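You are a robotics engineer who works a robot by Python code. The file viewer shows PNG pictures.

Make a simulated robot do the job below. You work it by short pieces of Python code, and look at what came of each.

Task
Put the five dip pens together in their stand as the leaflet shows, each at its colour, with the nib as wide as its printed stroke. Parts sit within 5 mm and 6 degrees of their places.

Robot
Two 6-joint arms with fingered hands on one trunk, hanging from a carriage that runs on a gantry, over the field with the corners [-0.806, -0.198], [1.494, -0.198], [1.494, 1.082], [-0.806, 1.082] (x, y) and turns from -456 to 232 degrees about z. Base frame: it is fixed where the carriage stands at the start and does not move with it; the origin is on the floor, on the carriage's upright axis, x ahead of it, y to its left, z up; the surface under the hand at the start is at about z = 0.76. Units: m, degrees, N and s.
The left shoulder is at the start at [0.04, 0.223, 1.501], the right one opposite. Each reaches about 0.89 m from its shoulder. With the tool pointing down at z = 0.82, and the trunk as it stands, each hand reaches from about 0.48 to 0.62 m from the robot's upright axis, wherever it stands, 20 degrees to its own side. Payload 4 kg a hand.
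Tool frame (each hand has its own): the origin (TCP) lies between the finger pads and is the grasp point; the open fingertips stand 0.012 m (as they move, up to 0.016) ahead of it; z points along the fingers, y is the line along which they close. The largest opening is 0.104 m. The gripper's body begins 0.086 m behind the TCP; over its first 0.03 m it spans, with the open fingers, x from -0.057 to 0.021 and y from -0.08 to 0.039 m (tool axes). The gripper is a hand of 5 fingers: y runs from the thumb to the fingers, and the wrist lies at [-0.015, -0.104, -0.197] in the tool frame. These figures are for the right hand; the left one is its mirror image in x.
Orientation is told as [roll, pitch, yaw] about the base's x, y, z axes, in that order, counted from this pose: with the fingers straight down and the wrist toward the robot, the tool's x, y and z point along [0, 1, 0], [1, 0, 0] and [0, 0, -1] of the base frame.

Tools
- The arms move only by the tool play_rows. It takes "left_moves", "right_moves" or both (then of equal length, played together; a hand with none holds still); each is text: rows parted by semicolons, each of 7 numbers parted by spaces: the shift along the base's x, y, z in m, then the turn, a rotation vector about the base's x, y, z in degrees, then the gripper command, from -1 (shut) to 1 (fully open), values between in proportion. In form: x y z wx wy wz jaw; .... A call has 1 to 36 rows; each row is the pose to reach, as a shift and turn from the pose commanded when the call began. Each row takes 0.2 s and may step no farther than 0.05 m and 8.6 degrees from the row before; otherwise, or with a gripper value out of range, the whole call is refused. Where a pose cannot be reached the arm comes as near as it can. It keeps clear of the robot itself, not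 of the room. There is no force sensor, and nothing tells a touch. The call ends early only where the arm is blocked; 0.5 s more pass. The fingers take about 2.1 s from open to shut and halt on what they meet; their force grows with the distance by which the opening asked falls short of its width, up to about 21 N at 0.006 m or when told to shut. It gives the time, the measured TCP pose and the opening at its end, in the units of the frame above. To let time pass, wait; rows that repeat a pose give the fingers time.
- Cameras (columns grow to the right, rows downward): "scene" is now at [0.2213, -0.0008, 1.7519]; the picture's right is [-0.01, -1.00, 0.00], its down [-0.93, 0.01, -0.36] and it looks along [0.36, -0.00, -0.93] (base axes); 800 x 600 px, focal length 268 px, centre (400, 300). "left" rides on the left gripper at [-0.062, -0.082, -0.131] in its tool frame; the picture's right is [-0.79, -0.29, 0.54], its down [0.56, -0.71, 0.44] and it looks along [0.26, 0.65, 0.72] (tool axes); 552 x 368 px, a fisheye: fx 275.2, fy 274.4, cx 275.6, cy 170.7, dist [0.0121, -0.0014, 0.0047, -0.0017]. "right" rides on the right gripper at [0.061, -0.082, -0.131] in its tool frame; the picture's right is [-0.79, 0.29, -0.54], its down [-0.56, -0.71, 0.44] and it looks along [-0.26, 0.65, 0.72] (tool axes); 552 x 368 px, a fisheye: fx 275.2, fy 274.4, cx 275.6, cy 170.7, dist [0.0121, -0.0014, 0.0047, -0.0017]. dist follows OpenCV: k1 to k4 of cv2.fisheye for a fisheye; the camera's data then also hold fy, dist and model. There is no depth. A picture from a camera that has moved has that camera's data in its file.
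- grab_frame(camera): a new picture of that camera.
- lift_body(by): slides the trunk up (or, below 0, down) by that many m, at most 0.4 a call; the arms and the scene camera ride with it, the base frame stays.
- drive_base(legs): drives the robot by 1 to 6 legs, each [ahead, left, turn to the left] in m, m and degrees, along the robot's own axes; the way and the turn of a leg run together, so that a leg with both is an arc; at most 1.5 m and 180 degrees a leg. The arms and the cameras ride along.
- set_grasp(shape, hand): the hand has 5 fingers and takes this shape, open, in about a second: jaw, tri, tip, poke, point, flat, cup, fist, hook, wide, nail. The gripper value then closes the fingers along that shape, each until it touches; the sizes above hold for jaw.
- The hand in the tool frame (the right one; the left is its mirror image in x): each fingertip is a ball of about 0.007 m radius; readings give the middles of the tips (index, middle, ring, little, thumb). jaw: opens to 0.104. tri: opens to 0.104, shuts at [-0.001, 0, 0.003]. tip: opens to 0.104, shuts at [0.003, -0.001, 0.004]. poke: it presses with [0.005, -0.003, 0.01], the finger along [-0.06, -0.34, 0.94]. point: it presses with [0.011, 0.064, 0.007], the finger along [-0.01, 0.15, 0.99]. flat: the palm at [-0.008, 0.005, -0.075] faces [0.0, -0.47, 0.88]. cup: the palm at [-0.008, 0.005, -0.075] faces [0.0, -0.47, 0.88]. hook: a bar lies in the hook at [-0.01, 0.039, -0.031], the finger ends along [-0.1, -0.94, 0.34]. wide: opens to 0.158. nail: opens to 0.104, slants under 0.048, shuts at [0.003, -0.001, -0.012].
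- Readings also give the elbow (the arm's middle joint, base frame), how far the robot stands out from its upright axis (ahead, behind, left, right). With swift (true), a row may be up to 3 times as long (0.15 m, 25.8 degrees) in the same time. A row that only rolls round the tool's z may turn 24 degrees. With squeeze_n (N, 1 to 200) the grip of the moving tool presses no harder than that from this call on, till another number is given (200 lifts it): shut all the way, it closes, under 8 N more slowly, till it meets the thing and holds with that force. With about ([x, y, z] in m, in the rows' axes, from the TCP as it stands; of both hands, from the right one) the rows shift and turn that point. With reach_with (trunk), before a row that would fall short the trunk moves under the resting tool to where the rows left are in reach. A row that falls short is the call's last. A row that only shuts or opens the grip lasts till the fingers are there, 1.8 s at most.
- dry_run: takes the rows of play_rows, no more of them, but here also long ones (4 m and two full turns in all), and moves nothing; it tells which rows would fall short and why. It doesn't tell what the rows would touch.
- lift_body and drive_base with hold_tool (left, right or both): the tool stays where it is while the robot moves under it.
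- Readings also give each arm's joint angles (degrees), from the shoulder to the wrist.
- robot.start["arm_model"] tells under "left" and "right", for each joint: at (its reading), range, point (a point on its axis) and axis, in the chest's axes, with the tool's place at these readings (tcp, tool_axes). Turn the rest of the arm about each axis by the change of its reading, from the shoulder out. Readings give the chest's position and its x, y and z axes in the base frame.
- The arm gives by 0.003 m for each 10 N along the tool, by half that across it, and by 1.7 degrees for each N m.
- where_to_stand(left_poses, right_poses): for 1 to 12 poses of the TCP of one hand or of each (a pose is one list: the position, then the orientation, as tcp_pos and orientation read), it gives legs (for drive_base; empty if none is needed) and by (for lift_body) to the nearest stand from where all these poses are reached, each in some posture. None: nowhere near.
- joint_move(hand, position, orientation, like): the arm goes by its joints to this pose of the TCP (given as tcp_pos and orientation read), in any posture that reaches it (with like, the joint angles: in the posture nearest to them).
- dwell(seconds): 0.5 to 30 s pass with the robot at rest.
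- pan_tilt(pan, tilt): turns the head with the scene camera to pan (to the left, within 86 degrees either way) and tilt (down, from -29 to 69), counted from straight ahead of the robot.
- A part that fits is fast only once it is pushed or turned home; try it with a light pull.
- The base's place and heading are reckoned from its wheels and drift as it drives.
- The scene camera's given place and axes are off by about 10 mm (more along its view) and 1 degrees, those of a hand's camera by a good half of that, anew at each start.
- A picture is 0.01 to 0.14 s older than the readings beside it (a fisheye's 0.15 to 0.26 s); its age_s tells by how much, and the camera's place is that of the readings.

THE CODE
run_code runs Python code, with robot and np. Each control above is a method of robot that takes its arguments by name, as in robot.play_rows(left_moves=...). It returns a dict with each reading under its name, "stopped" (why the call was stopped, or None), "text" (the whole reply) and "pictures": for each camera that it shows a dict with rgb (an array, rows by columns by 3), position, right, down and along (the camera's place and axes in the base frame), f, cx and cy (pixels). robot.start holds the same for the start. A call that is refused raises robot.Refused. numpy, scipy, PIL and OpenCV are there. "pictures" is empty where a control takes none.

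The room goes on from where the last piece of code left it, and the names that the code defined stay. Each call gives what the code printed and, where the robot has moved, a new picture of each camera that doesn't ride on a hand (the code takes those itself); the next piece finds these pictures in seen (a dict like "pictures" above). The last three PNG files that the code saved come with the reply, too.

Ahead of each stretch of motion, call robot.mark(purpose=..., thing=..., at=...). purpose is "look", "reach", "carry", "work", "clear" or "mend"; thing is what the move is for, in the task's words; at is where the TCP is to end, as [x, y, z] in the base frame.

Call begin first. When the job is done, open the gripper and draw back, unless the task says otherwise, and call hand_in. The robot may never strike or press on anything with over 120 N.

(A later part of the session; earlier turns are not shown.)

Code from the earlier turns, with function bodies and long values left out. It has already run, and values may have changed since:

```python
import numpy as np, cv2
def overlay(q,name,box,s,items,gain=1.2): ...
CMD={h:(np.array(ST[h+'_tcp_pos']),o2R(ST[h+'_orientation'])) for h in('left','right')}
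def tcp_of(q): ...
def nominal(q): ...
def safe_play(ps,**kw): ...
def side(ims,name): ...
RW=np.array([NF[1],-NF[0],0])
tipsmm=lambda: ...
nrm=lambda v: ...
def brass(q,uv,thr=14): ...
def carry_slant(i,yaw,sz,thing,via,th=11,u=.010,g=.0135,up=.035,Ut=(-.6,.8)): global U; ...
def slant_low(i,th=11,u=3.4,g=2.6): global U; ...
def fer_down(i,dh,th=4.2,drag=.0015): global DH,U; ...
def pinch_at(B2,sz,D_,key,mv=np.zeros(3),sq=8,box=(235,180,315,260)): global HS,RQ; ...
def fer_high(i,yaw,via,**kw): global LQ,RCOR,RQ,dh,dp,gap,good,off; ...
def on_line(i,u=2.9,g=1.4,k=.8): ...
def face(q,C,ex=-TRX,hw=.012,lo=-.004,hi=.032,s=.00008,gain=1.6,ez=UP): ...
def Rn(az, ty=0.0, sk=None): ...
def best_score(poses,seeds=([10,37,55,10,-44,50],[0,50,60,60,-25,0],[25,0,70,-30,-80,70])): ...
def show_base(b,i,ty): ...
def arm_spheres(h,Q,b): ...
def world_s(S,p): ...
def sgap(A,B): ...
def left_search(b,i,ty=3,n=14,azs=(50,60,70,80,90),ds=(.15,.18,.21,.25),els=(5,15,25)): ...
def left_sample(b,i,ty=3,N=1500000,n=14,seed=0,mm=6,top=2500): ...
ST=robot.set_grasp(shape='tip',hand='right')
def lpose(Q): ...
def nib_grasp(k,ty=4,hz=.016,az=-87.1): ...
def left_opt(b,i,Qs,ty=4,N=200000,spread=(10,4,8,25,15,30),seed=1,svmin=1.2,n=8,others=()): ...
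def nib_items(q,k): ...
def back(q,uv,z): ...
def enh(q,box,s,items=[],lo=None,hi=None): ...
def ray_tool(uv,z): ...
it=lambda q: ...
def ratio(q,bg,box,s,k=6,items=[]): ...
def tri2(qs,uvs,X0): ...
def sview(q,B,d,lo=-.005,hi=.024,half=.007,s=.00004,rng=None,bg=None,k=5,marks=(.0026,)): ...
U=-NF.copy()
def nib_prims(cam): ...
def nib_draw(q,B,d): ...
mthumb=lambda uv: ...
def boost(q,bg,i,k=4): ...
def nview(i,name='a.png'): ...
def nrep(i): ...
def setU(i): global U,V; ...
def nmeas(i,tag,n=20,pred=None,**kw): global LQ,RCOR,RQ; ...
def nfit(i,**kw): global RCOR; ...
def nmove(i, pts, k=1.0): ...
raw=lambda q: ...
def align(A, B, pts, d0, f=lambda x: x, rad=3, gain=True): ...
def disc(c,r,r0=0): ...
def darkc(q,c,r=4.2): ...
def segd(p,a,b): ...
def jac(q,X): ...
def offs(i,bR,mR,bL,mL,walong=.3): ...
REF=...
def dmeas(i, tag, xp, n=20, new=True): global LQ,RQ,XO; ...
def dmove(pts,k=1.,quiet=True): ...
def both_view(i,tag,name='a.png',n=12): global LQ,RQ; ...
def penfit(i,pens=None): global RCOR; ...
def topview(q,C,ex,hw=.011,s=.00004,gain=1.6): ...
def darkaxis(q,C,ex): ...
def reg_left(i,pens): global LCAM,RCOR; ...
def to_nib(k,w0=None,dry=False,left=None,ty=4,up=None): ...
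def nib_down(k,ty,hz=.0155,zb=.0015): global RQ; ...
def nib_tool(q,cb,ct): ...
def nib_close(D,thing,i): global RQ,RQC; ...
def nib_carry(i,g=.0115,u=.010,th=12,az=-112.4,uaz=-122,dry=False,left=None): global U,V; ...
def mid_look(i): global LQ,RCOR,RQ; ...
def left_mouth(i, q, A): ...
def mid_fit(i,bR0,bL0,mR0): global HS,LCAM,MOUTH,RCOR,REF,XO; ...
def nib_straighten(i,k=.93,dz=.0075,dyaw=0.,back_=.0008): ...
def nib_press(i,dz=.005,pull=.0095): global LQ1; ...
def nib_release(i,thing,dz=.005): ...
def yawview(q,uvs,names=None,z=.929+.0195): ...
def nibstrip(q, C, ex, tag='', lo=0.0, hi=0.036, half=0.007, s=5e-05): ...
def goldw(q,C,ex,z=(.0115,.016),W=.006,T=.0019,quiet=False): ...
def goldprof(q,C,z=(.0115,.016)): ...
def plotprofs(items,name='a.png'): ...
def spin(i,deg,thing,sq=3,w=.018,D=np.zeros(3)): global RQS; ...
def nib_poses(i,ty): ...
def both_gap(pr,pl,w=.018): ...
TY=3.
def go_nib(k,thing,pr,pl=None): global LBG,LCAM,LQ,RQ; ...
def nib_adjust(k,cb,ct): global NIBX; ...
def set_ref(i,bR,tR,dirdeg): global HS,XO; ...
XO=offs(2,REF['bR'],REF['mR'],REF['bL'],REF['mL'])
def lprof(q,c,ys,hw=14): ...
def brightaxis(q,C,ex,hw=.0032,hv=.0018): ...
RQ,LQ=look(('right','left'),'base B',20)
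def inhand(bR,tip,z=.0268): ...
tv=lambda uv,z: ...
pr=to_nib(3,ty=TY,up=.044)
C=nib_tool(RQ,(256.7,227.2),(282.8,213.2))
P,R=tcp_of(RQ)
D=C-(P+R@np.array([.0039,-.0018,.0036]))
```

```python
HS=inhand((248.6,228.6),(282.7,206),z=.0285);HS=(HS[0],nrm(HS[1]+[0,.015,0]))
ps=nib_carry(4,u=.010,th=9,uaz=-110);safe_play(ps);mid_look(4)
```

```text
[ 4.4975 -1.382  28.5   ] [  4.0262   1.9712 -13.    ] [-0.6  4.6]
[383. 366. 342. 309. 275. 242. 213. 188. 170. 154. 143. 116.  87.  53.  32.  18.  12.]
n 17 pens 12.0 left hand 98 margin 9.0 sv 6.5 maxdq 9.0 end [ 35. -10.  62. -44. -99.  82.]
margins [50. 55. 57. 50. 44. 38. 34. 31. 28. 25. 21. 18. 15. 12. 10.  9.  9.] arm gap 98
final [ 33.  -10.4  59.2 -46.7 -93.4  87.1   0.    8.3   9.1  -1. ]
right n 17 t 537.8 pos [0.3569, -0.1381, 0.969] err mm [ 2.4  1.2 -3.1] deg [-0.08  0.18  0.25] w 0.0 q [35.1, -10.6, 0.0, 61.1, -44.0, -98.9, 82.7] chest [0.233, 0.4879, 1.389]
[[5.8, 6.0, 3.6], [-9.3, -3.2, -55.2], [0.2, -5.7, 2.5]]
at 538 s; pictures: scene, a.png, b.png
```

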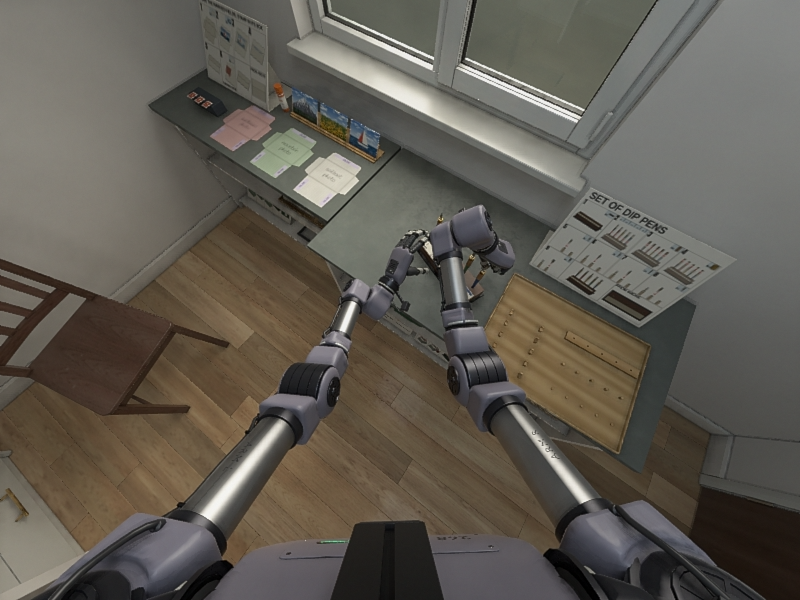

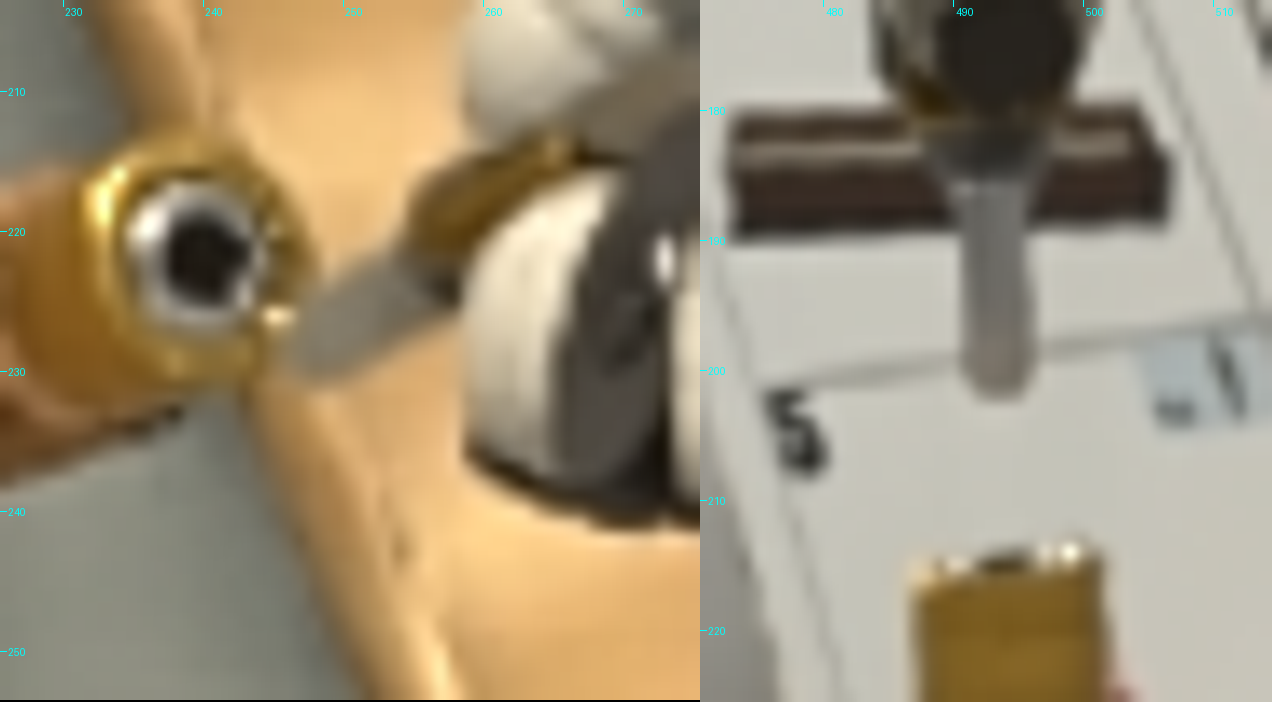

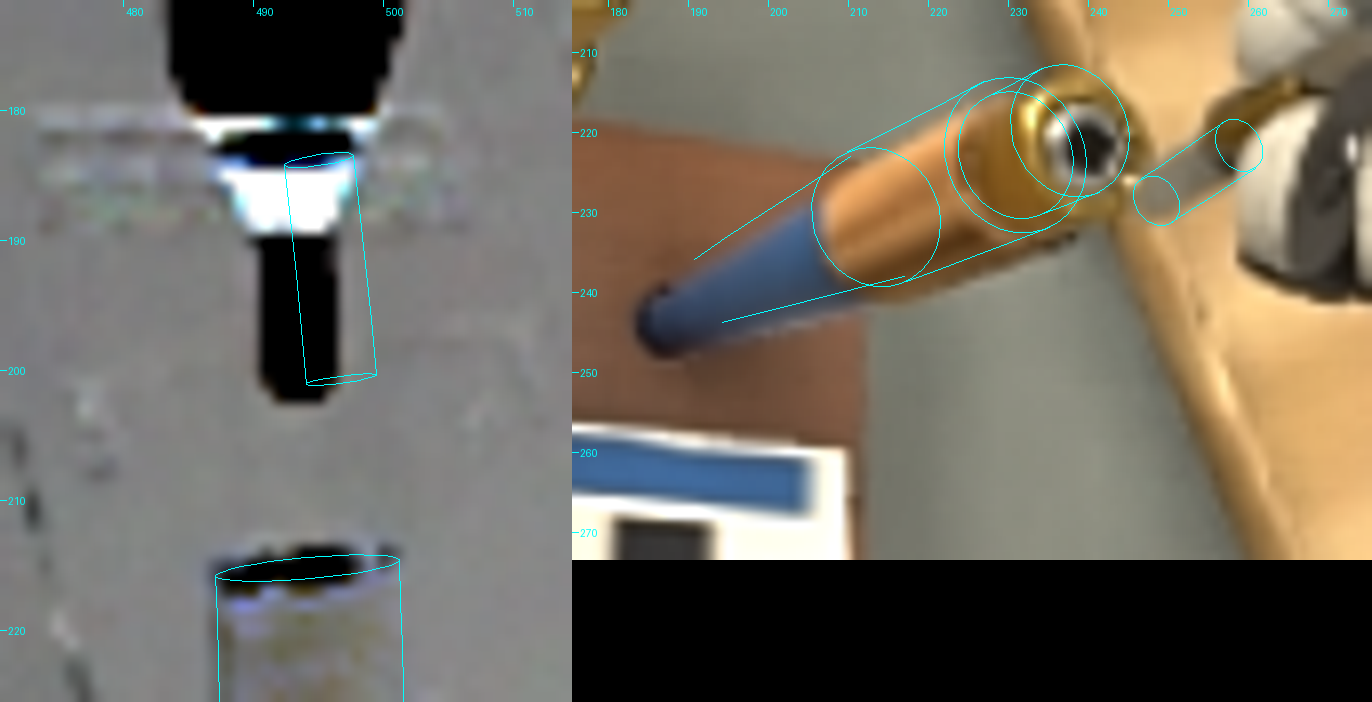

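```python
_boost=boost;boost=lambda q,bg,i,k=4:None;RCH=True;mid_fit(4,(248.3,228.2),(493.5,201.8),(239.9,221.9));boost=_boost
print(np.array(lprof(LQ,493,[192,195,197,200],7)));print(np.array(lprof(LQ,494,[219,221,223])))
side([overlay(RQ,None,(242,214,266,236),30,[(REF['bR'],'cyan'),(REF['tR'],'cyan')],1.6),overlay(RQ,None,(262,198,298,231),14,[],1.6),overlay(LQ,None,(478,155,510,205),13,[],1.6)],'b.png')
```

```text
left mouth shift 0.2 0.1 0.986
mR [240.1082 222.0167] 2.9851323707611543 mL [493.9821 213.9179]
RCOR [ 0.8 -2.2  0. ] pen side 0.1
in hand [ 5.3 -2.3 29.2] [-2.3 10. ] along 1.7 tilt 12.5 U az -127.0
{'mR': [240.1, 222.0], 'mL': [494.0, 213.9], 'bL': [493.7, 201.6], 'bR': [248.0, 228.5], 'tR': [259.2, 220.6], 'dark': [492.5, 180.8]}
g 11.46 u 8.27 side -1.47 res [-0.11 -0.43  0.17 -0.1 ]
[[192.   490.55 495.7  493.13]
 [195.   490.6  496.35 493.48]
 [197.   490.6  496.35 493.48]
 [200.   490.7  496.15 493.43]]
[[219.   486.75 501.7  494.23]
 [221.   486.8  502.25 494.53]
 [223.   487.25 502.15 494.7 ]]
at 538 s; pictures: a.png, b.png
```

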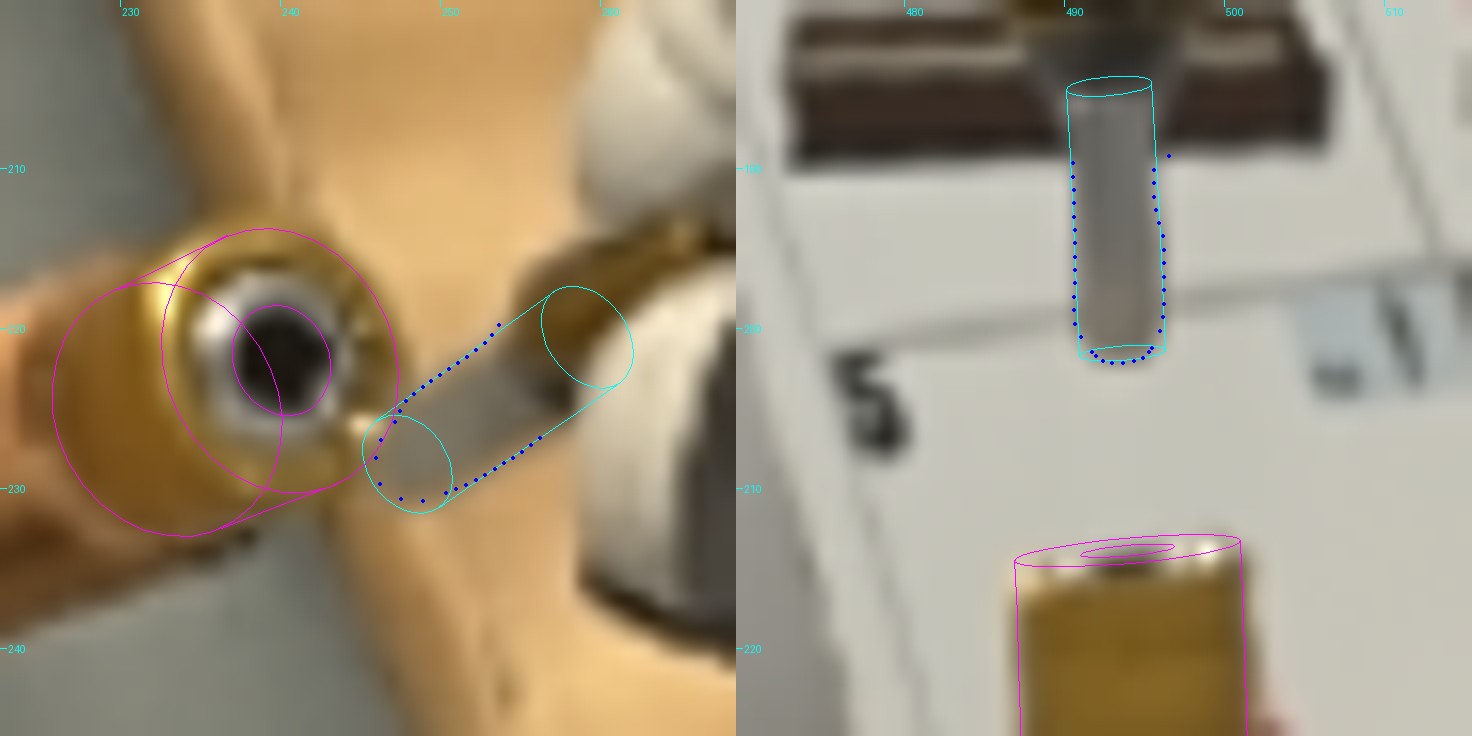

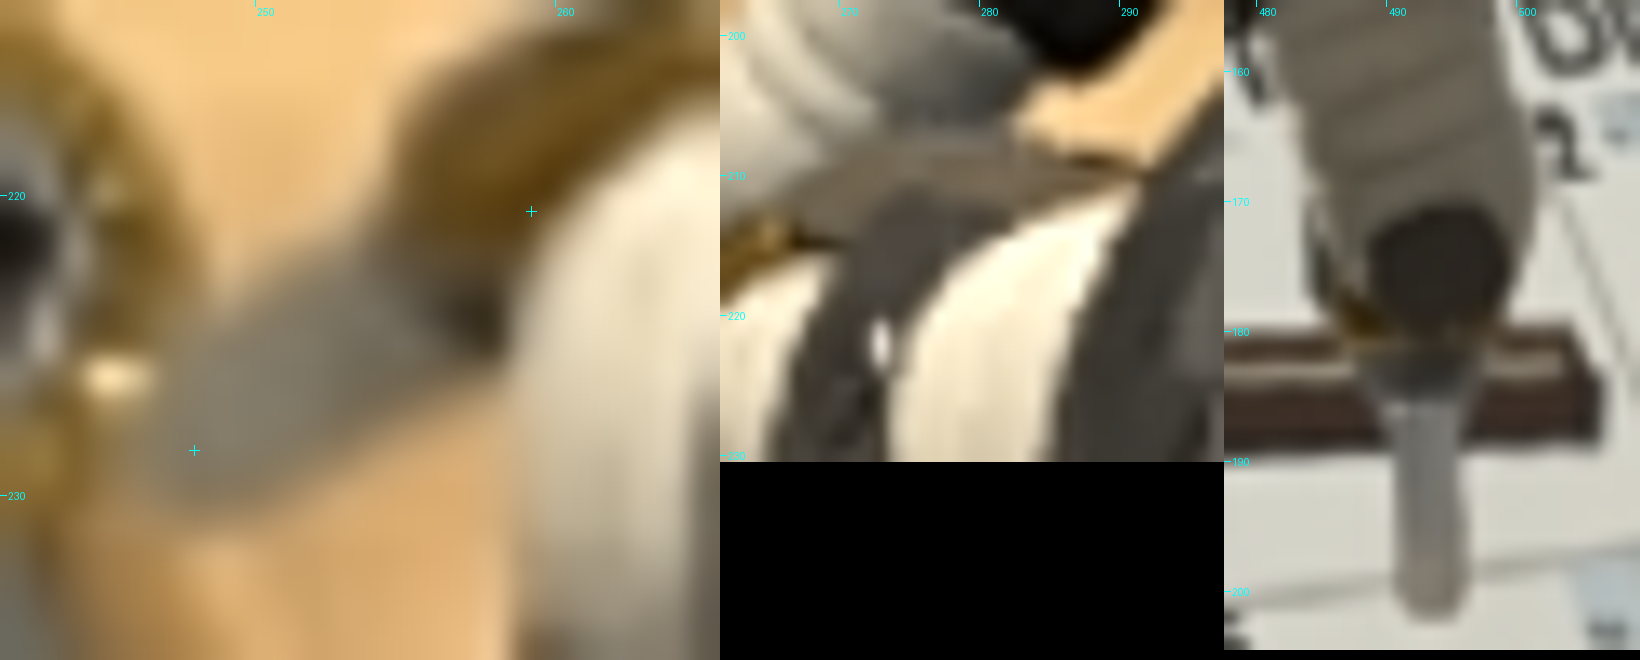

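```python
import inspect
REF['mL']=np.array([494.15,214.4]);REF['bL']=np.array([493.55,201.7]);REF['dark']=np.array([493.3,172.3]);set_ref(4,(248.2,228.2),(258,222.1),(-1,5))
_disc=disc
def disc(c,r,r0=0): return _disc(c,6.5 if r==8.5 else r,r0)
xp=dmove([(8.3,6.8),(5.5,5.3),(4.3,4.4),(3.8,3.9)],k=.6);dmeas(4,'nib low 4',xp);print(np.array(lprof(LQ,493,[203,206,208],7)))
```

```text
g 11.79 u 8.27 side 1.16 res [-0.12 -0.51  0.2  -0.11]
[ 5.2919 -2.6998 28.3896] 8.081586229210316 -110.28643700187199
lag [1.7 0.9 2.1]
mR [243.97 224.49] bL [494.99 211.12] pen shift L [0.08 0.03] err [1.1 3.5 6.9]
g 3.26 u 4.14 side -0.36 res [-0.11 -0.48  0.19 -0.11]
[[203.   491.6  497.2  494.4 ]
 [206.   491.6  497.1  494.35]
 [208.   491.65 497.   494.33]]
at 540 s; pictures: scene, a.png
```

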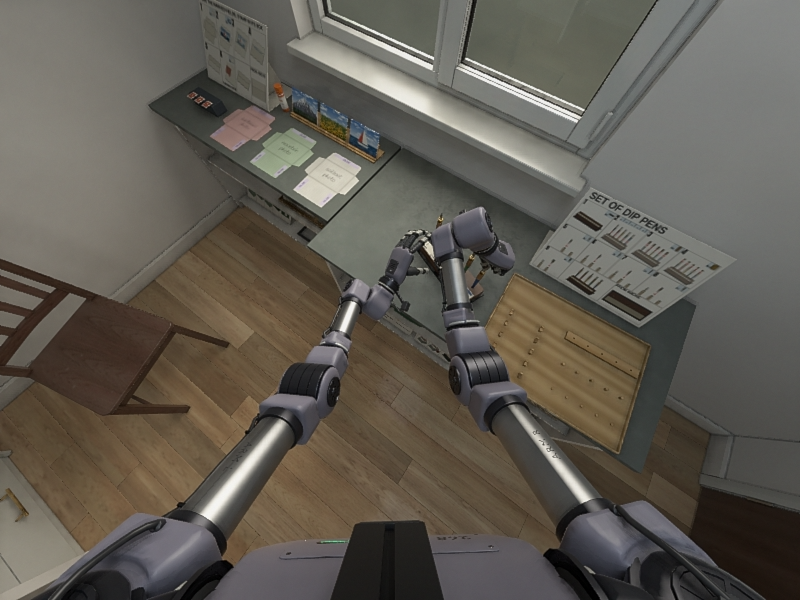

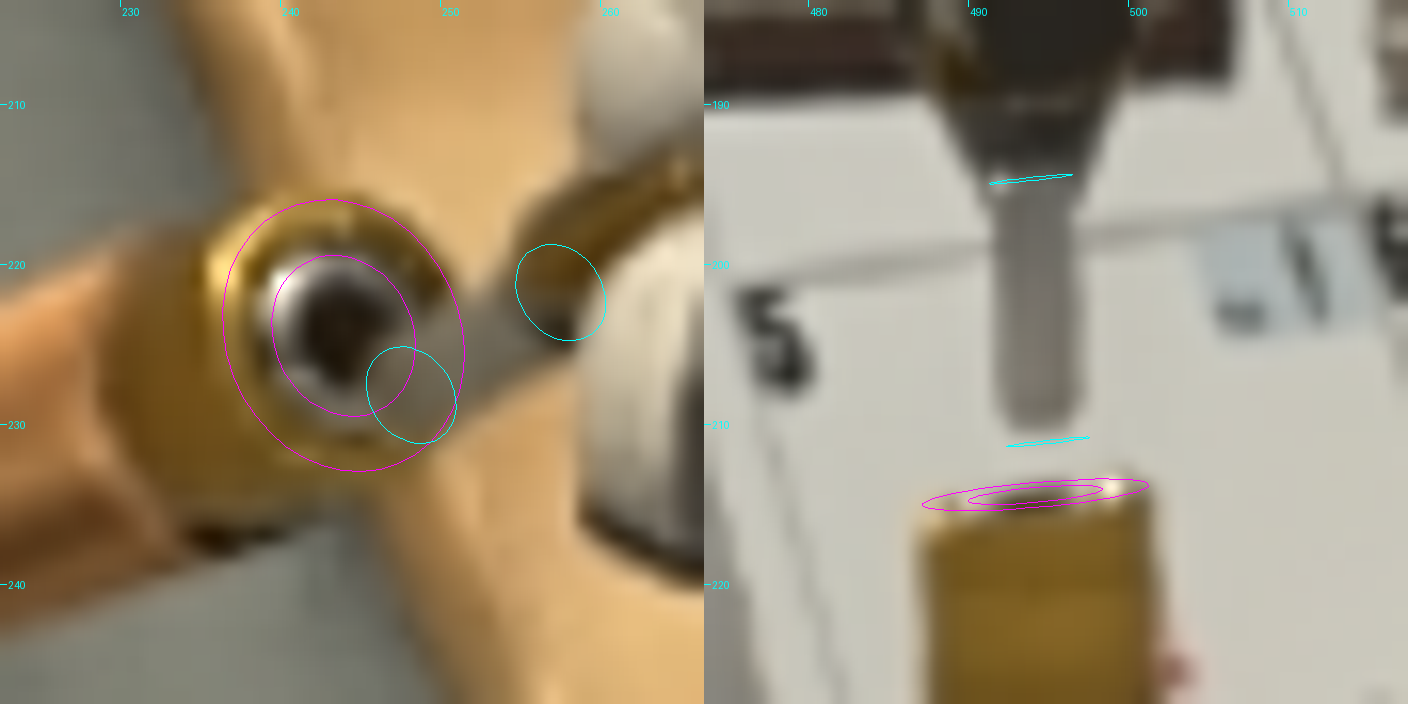

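```python
from scipy.interpolate import CubicSpline
def end_left(q,y0):
    L=np.array(lprof(q,493,[y0-7,y0-5,y0-3],7));x=L[:,3].mean()+.1;c=int(round(x));ys=np.arange(y0-5,y0+4);I=raw(q)[y0-5:y0+4,c-1:c+2,1:].mean((1,2));t=np.arange(y0-4,y0+3,.05);return np.array([x,t[np.argmax(CubicSpline(ys,I).derivative()(t))]-.5])
def direct(y0,mR):
    global XO
    bL=end_left(LQ,y0);print(bL);XO=offs(4,REF['bR'],np.array(mR),bL,REF['mL'])
print(end_left(REF['L'],202));direct(210,(243.97,224.49))
xp=dmove([(3,2.8),(2.3,1.8),(2.1,1.3)],k=.6);dmeas(4,'nib low 4',xp);print(end_left(LQ,212))
```

```text
[493.57 201.8 ]
[494.4833 210.    ]
g 4.22 u 4.28 side 0.04 res [-0.09 -0.41  0.16 -0.1 ]
lag [ 1.4 -1.8 -0.5]
mR [246.91 229.51] bL [492.68 214.02] pen shift L [0.07 0.03] err [1.  1.8 9.1]
g 0.63 u 0.15 side 1.16 res [-0.16 -0.75  0.28 -0.18]
[492.21 212.1 ]
at 541 s; pictures: scene, a.png
```

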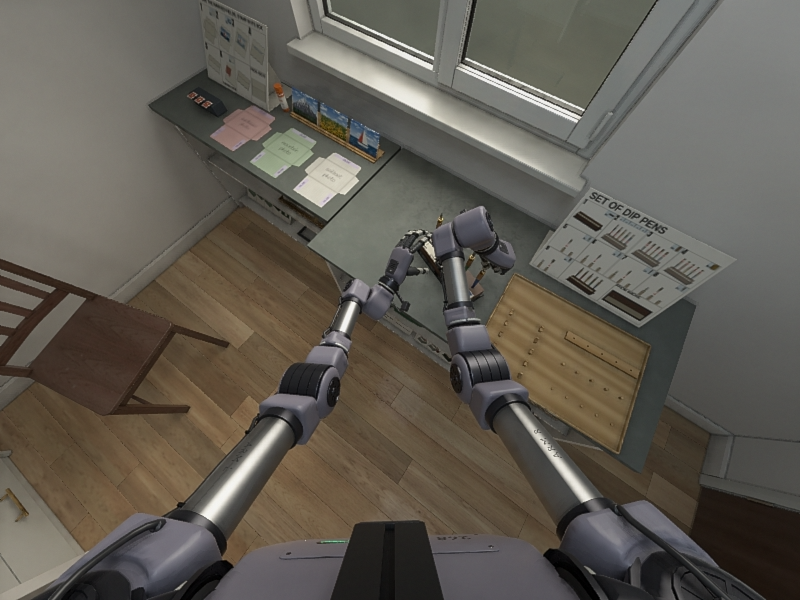

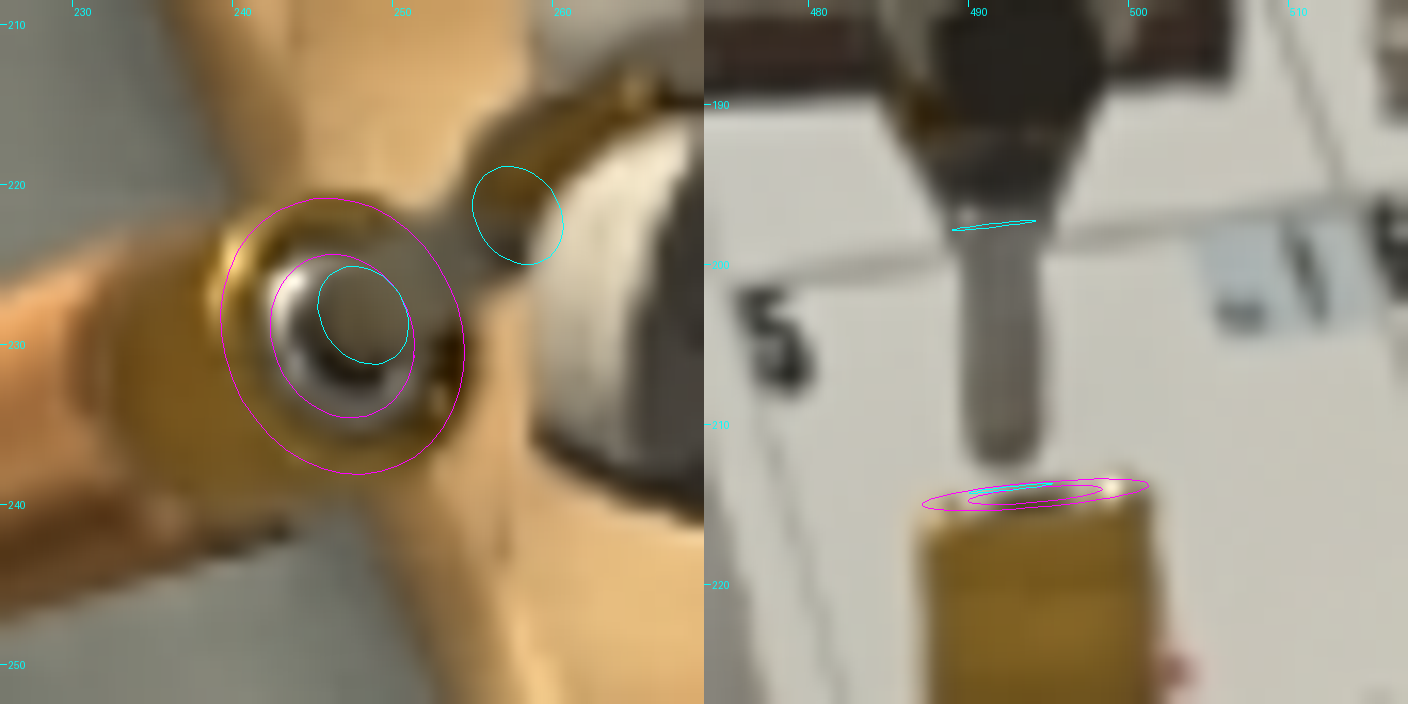

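```python
direct(212,(246.91,229.51))
xp=dmove([(2.1,XO@-U*1000-.1)],k=.85);dmeas(4,'nib low 4',xp);print(end_left(LQ,213),end_left(LQ,212))
```

```text
[492.21 212.1 ]
g 2.24 u 0.21 side 1.55 res [-0.11 -0.52  0.19 -0.12]
lag [-1.2  0.5 -1.7]
mR [245.13 228.4 ] bL [495.6  215.12] pen shift L [0.11 0.05] err [1.2 3.  7.4]
g -0.54 u 0.39 side -1.38 res [-0.13 -0.62  0.24 -0.15]
[495.1533 213.4   ] [495.1367 213.6   ]
at 542 s; pictures: scene, a.png
```

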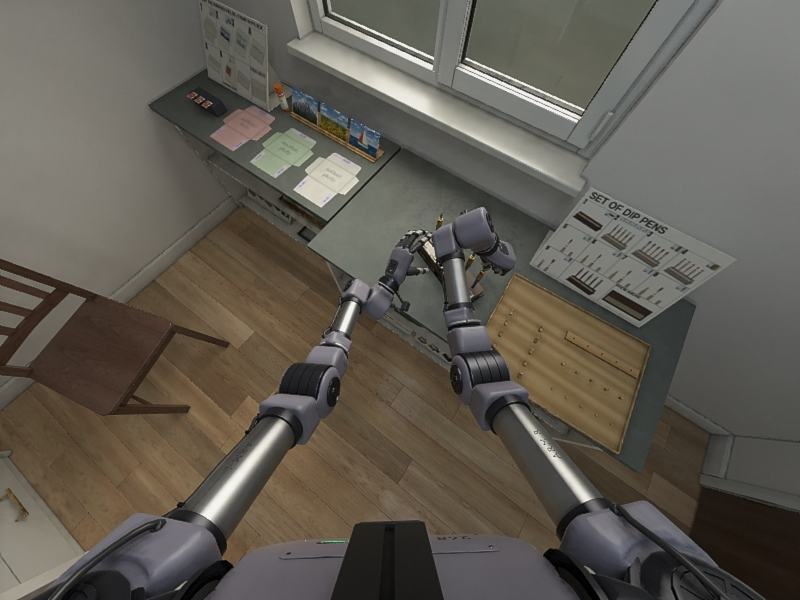

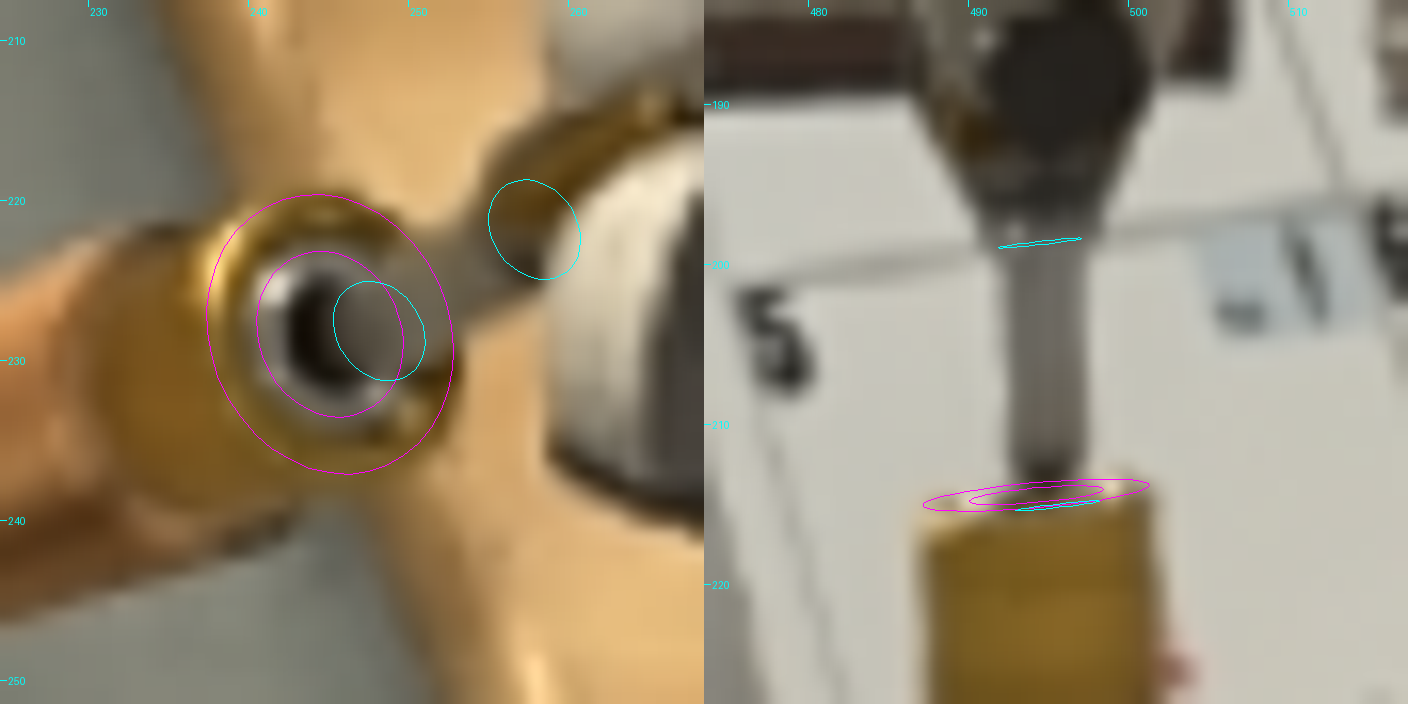

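```python
XO=offs(4,REF['bR'],np.array([245.13,228.4]),np.array([495.15,213.25]),REF['mL'])
xp=dmove([(XO[2]*1000-.1,.25)],k=.6);dmeas(4,'nib low 4',xp);print(np.array(lprof(LQ,494,[205,207,209],7)))
```

```text
g 1.00 u 0.43 side -1.04 res [-0.08 -0.38  0.15 -0.09]
lag [-0.6 -0.1  0.3]
mR [246.37 229.46] bL [494.51 215.15] pen shift L [0.03 0.02] err [1.1 3.  7.4]
g -0.61 u -0.42 side -0.55 res [-0.12 -0.56  0.22 -0.13]
[[205.   491.3  496.45 493.88]
 [207.   491.2  496.45 493.83]
 [209.   491.2  496.4  493.8 ]]
at 543 s; pictures: scene, a.png
```

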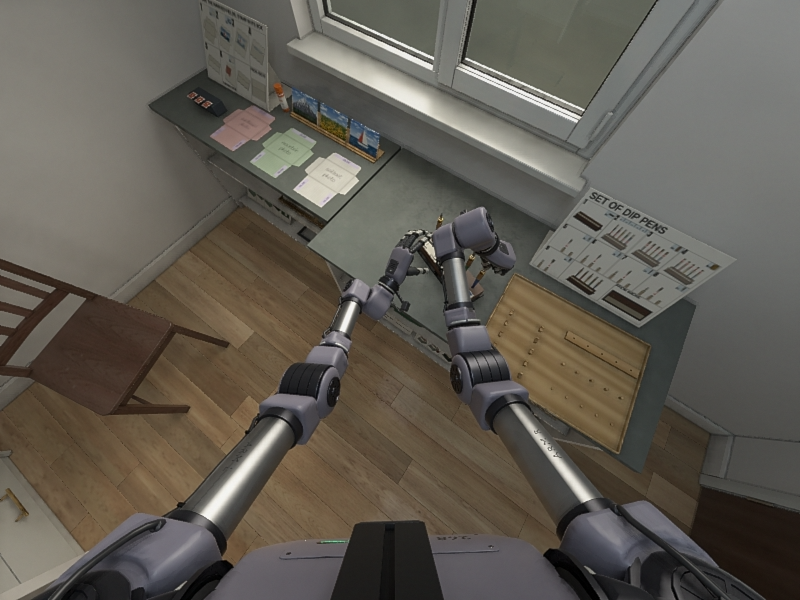

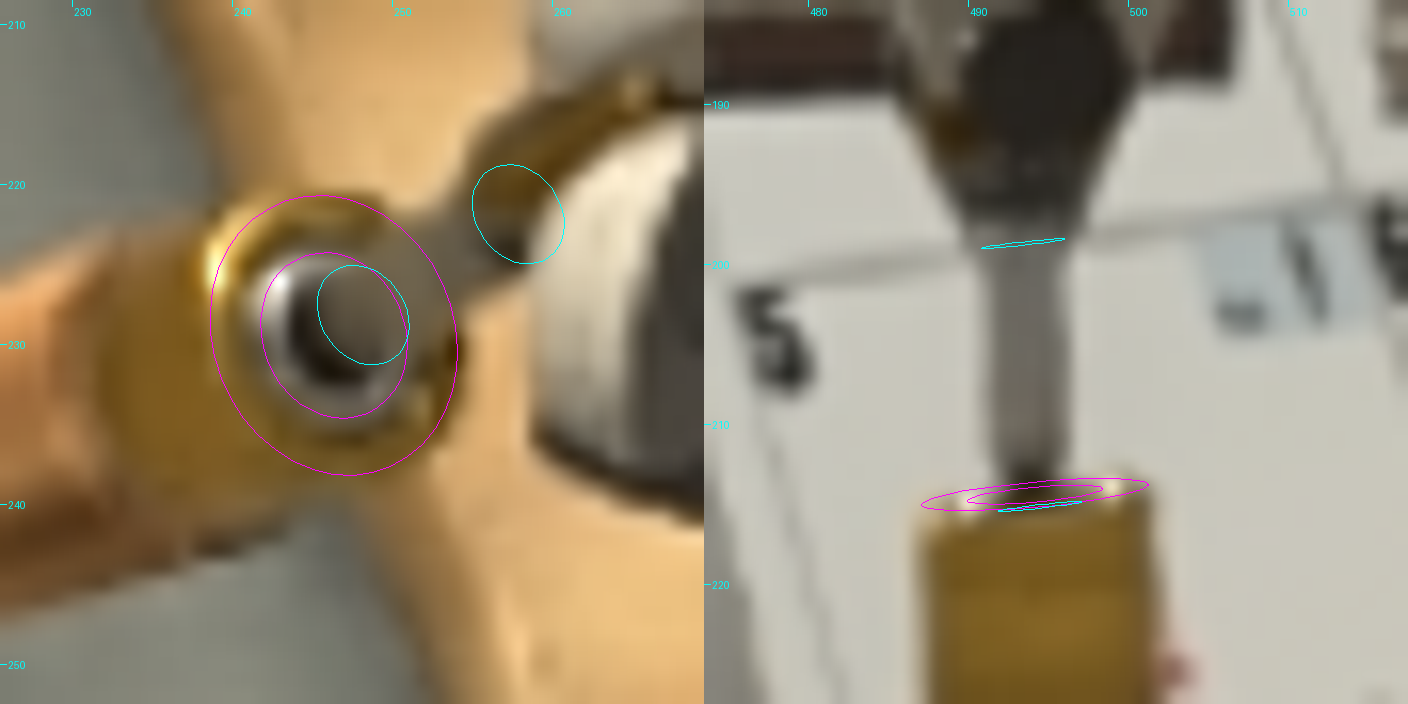

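```python
XO=offs(4,REF['bR'],np.array([246.37,229.46]),np.array([493.9,213.25]),REF['mL'])
robot.mark(purpose="work",thing="15 mm nib",at=list(np.array(ST['right_tcp_pos'])-[0,0,.012]))
u0=XO@-U*1000;xp=dmove([(.2,u0+.1),(-.7,u0+.2),(-1.6,u0+.3),(-2.5,u0+.4)],k=0);dmeas(4,'nib hook 4',xp*[0,0,1]-[0,0,.0016]);print(tipsmm(),np.array(lprof(LQ,494,[207,209,211],7)))
```

```text
g 1.04 u -0.27 side 0.00 res [-0.08 -0.38  0.15 -0.09]
lag [ 1.7  1.  -1.1]
mR [249.08 227.02] bL [494.34 219.99] pen shift L [-0.25  0.05] err [2.1 2.8 8.6]
g -4.55 u 0.75 side -0.32 res [-0.15 -0.71  0.27 -0.17]
[[5.8, 6.0, 3.6], [-9.3, -3.2, -55.2], [0.2, -5.7, 2.5]] [[207.   490.65 495.95 493.3 ]
 [209.   490.65 496.15 493.4 ]
 [211.   490.6  496.05 493.33]]
at 545 s; pictures: scene, a.png
```

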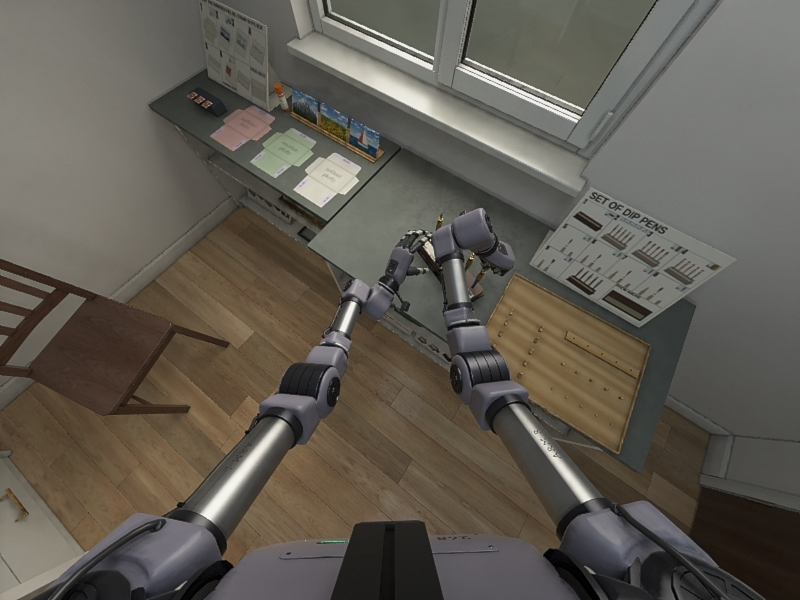

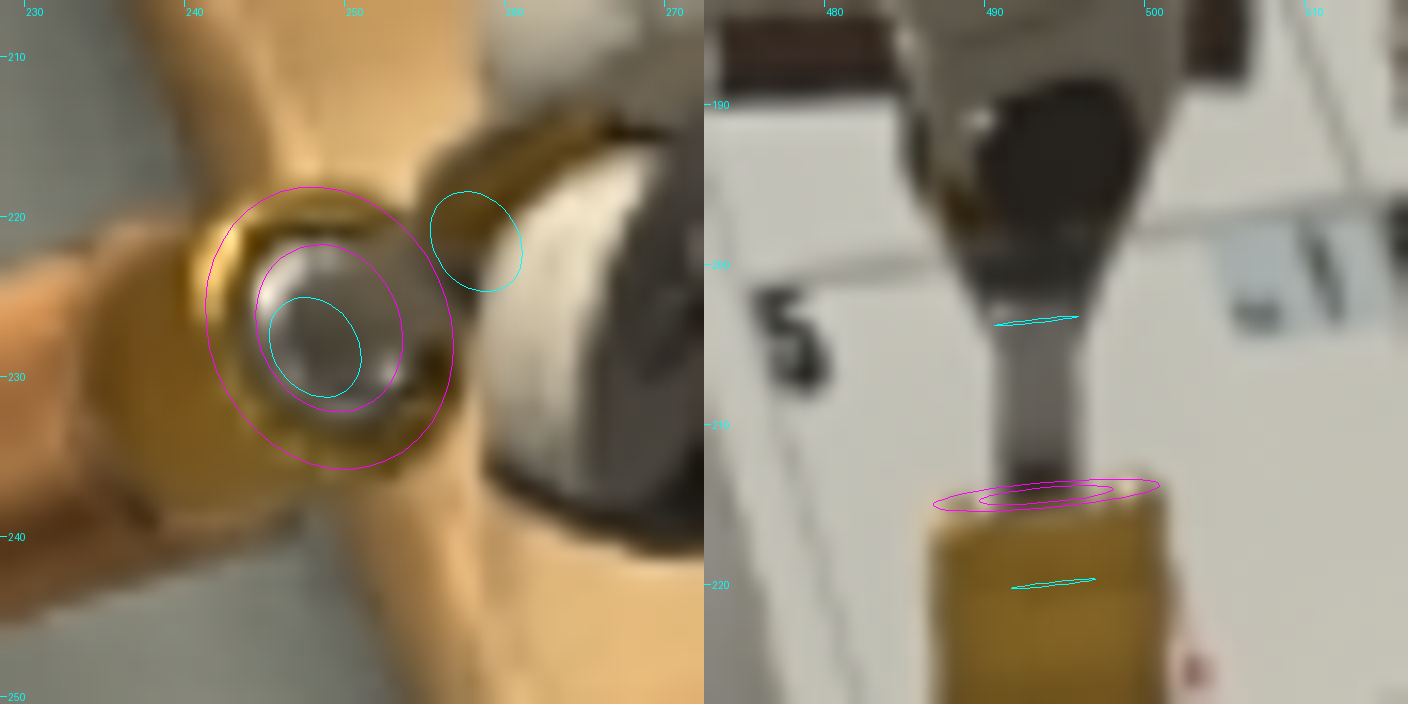

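```python
T,R=RQ['T'];HS=(HS[0],nrm(HS[1]+R.T@(-RW)*.02));nib_straighten(4,k=.95,dz=.0074,back_=0.);nominal(RQ)
side([overlay(RQ,None,(262,195,298,228),20,[],1.6),topview(RQ,back(RQ,np.array([282.5,207.3]),.961),RW)[0]],'b.png')
```

```text
[ 32.6 -11.8  57.8 -51.7 -93.   88.5   0.    6.1   8.8  -1. ] 39.0
lag [-0.  -2.4  1.5] [[6.0, 7.0, 3.8], [-9.3, -3.2, -55.2], [0.2, -5.7, 2.5]] [0.3574, -0.1435, 0.9488] [-2.0, -5.2, -137.5]
at 547 s; pictures: scene, a.png, b.png
```

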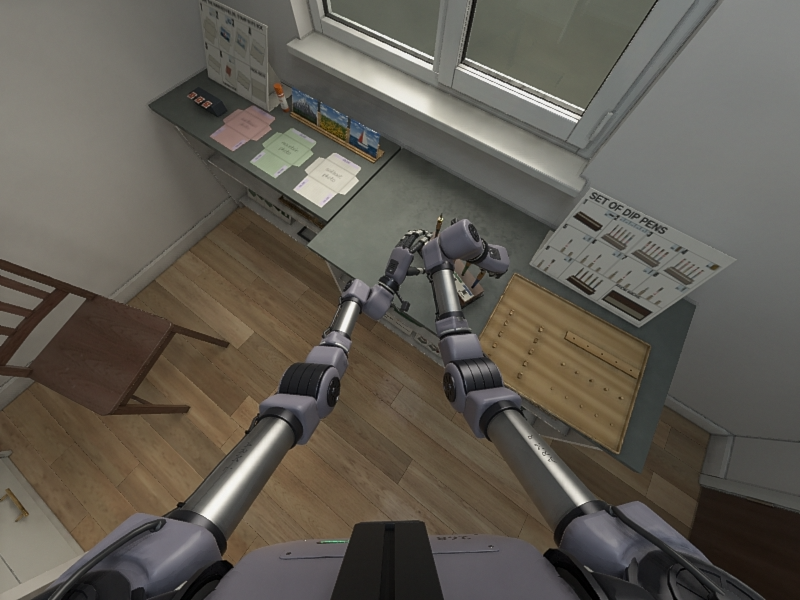

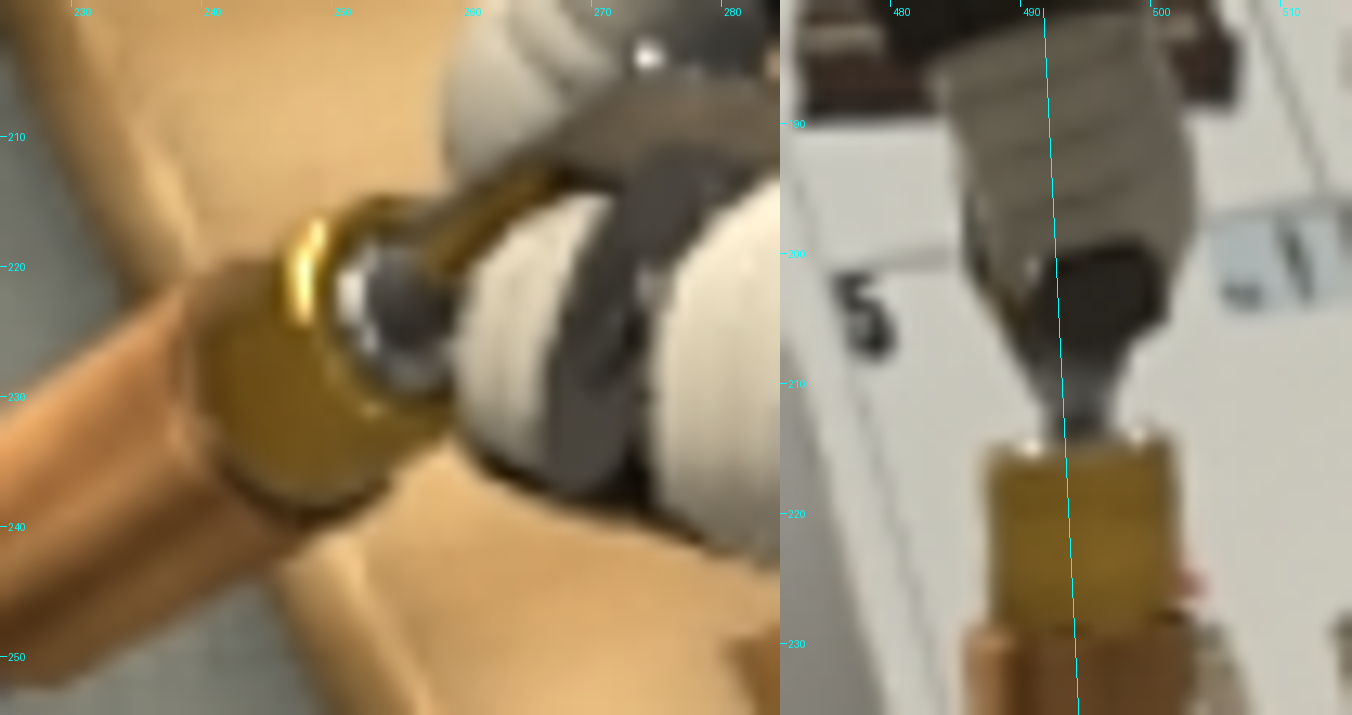

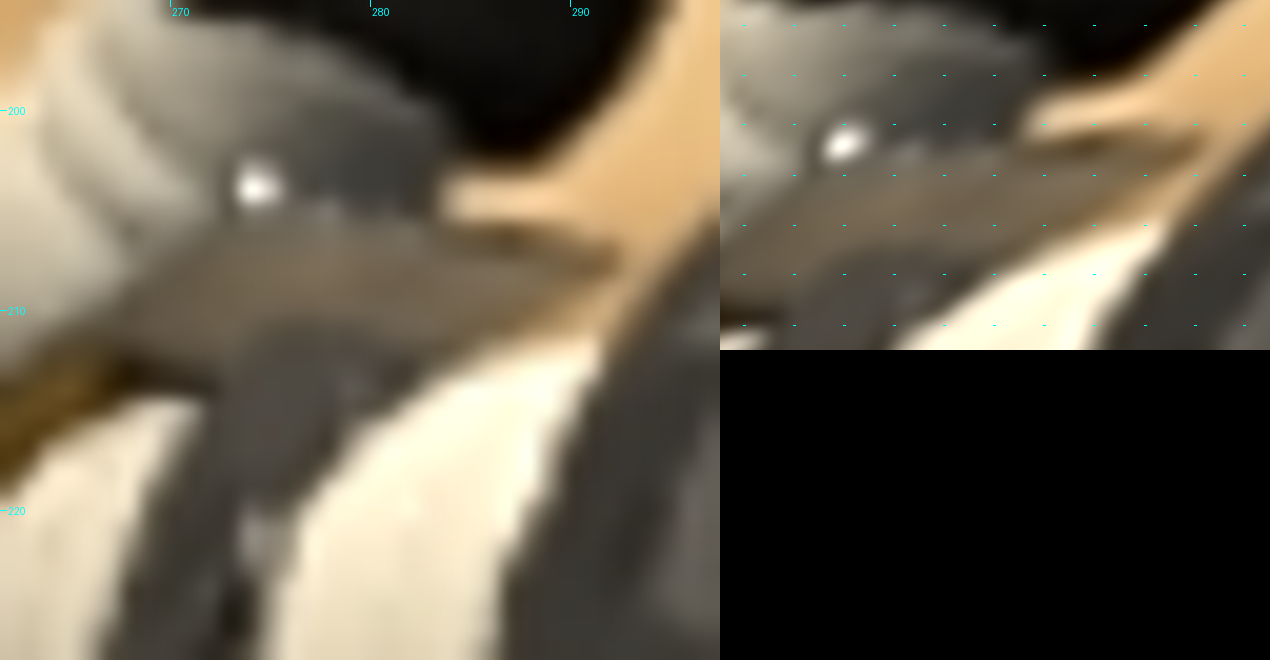

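```python
nib_press(4,dz=.005)
```

```text
pressed, lag [-1.2 -0.6  3.4] [0.356, -0.1435, 0.9467]
[[6.3, 6.6, 3.5], [-9.2, -1.9, -59.0], [-0.1, -6.2, 3.3]] [0.3551, -0.143, 0.9518]
at 549 s; pictures: scene, b.png, a.png
```

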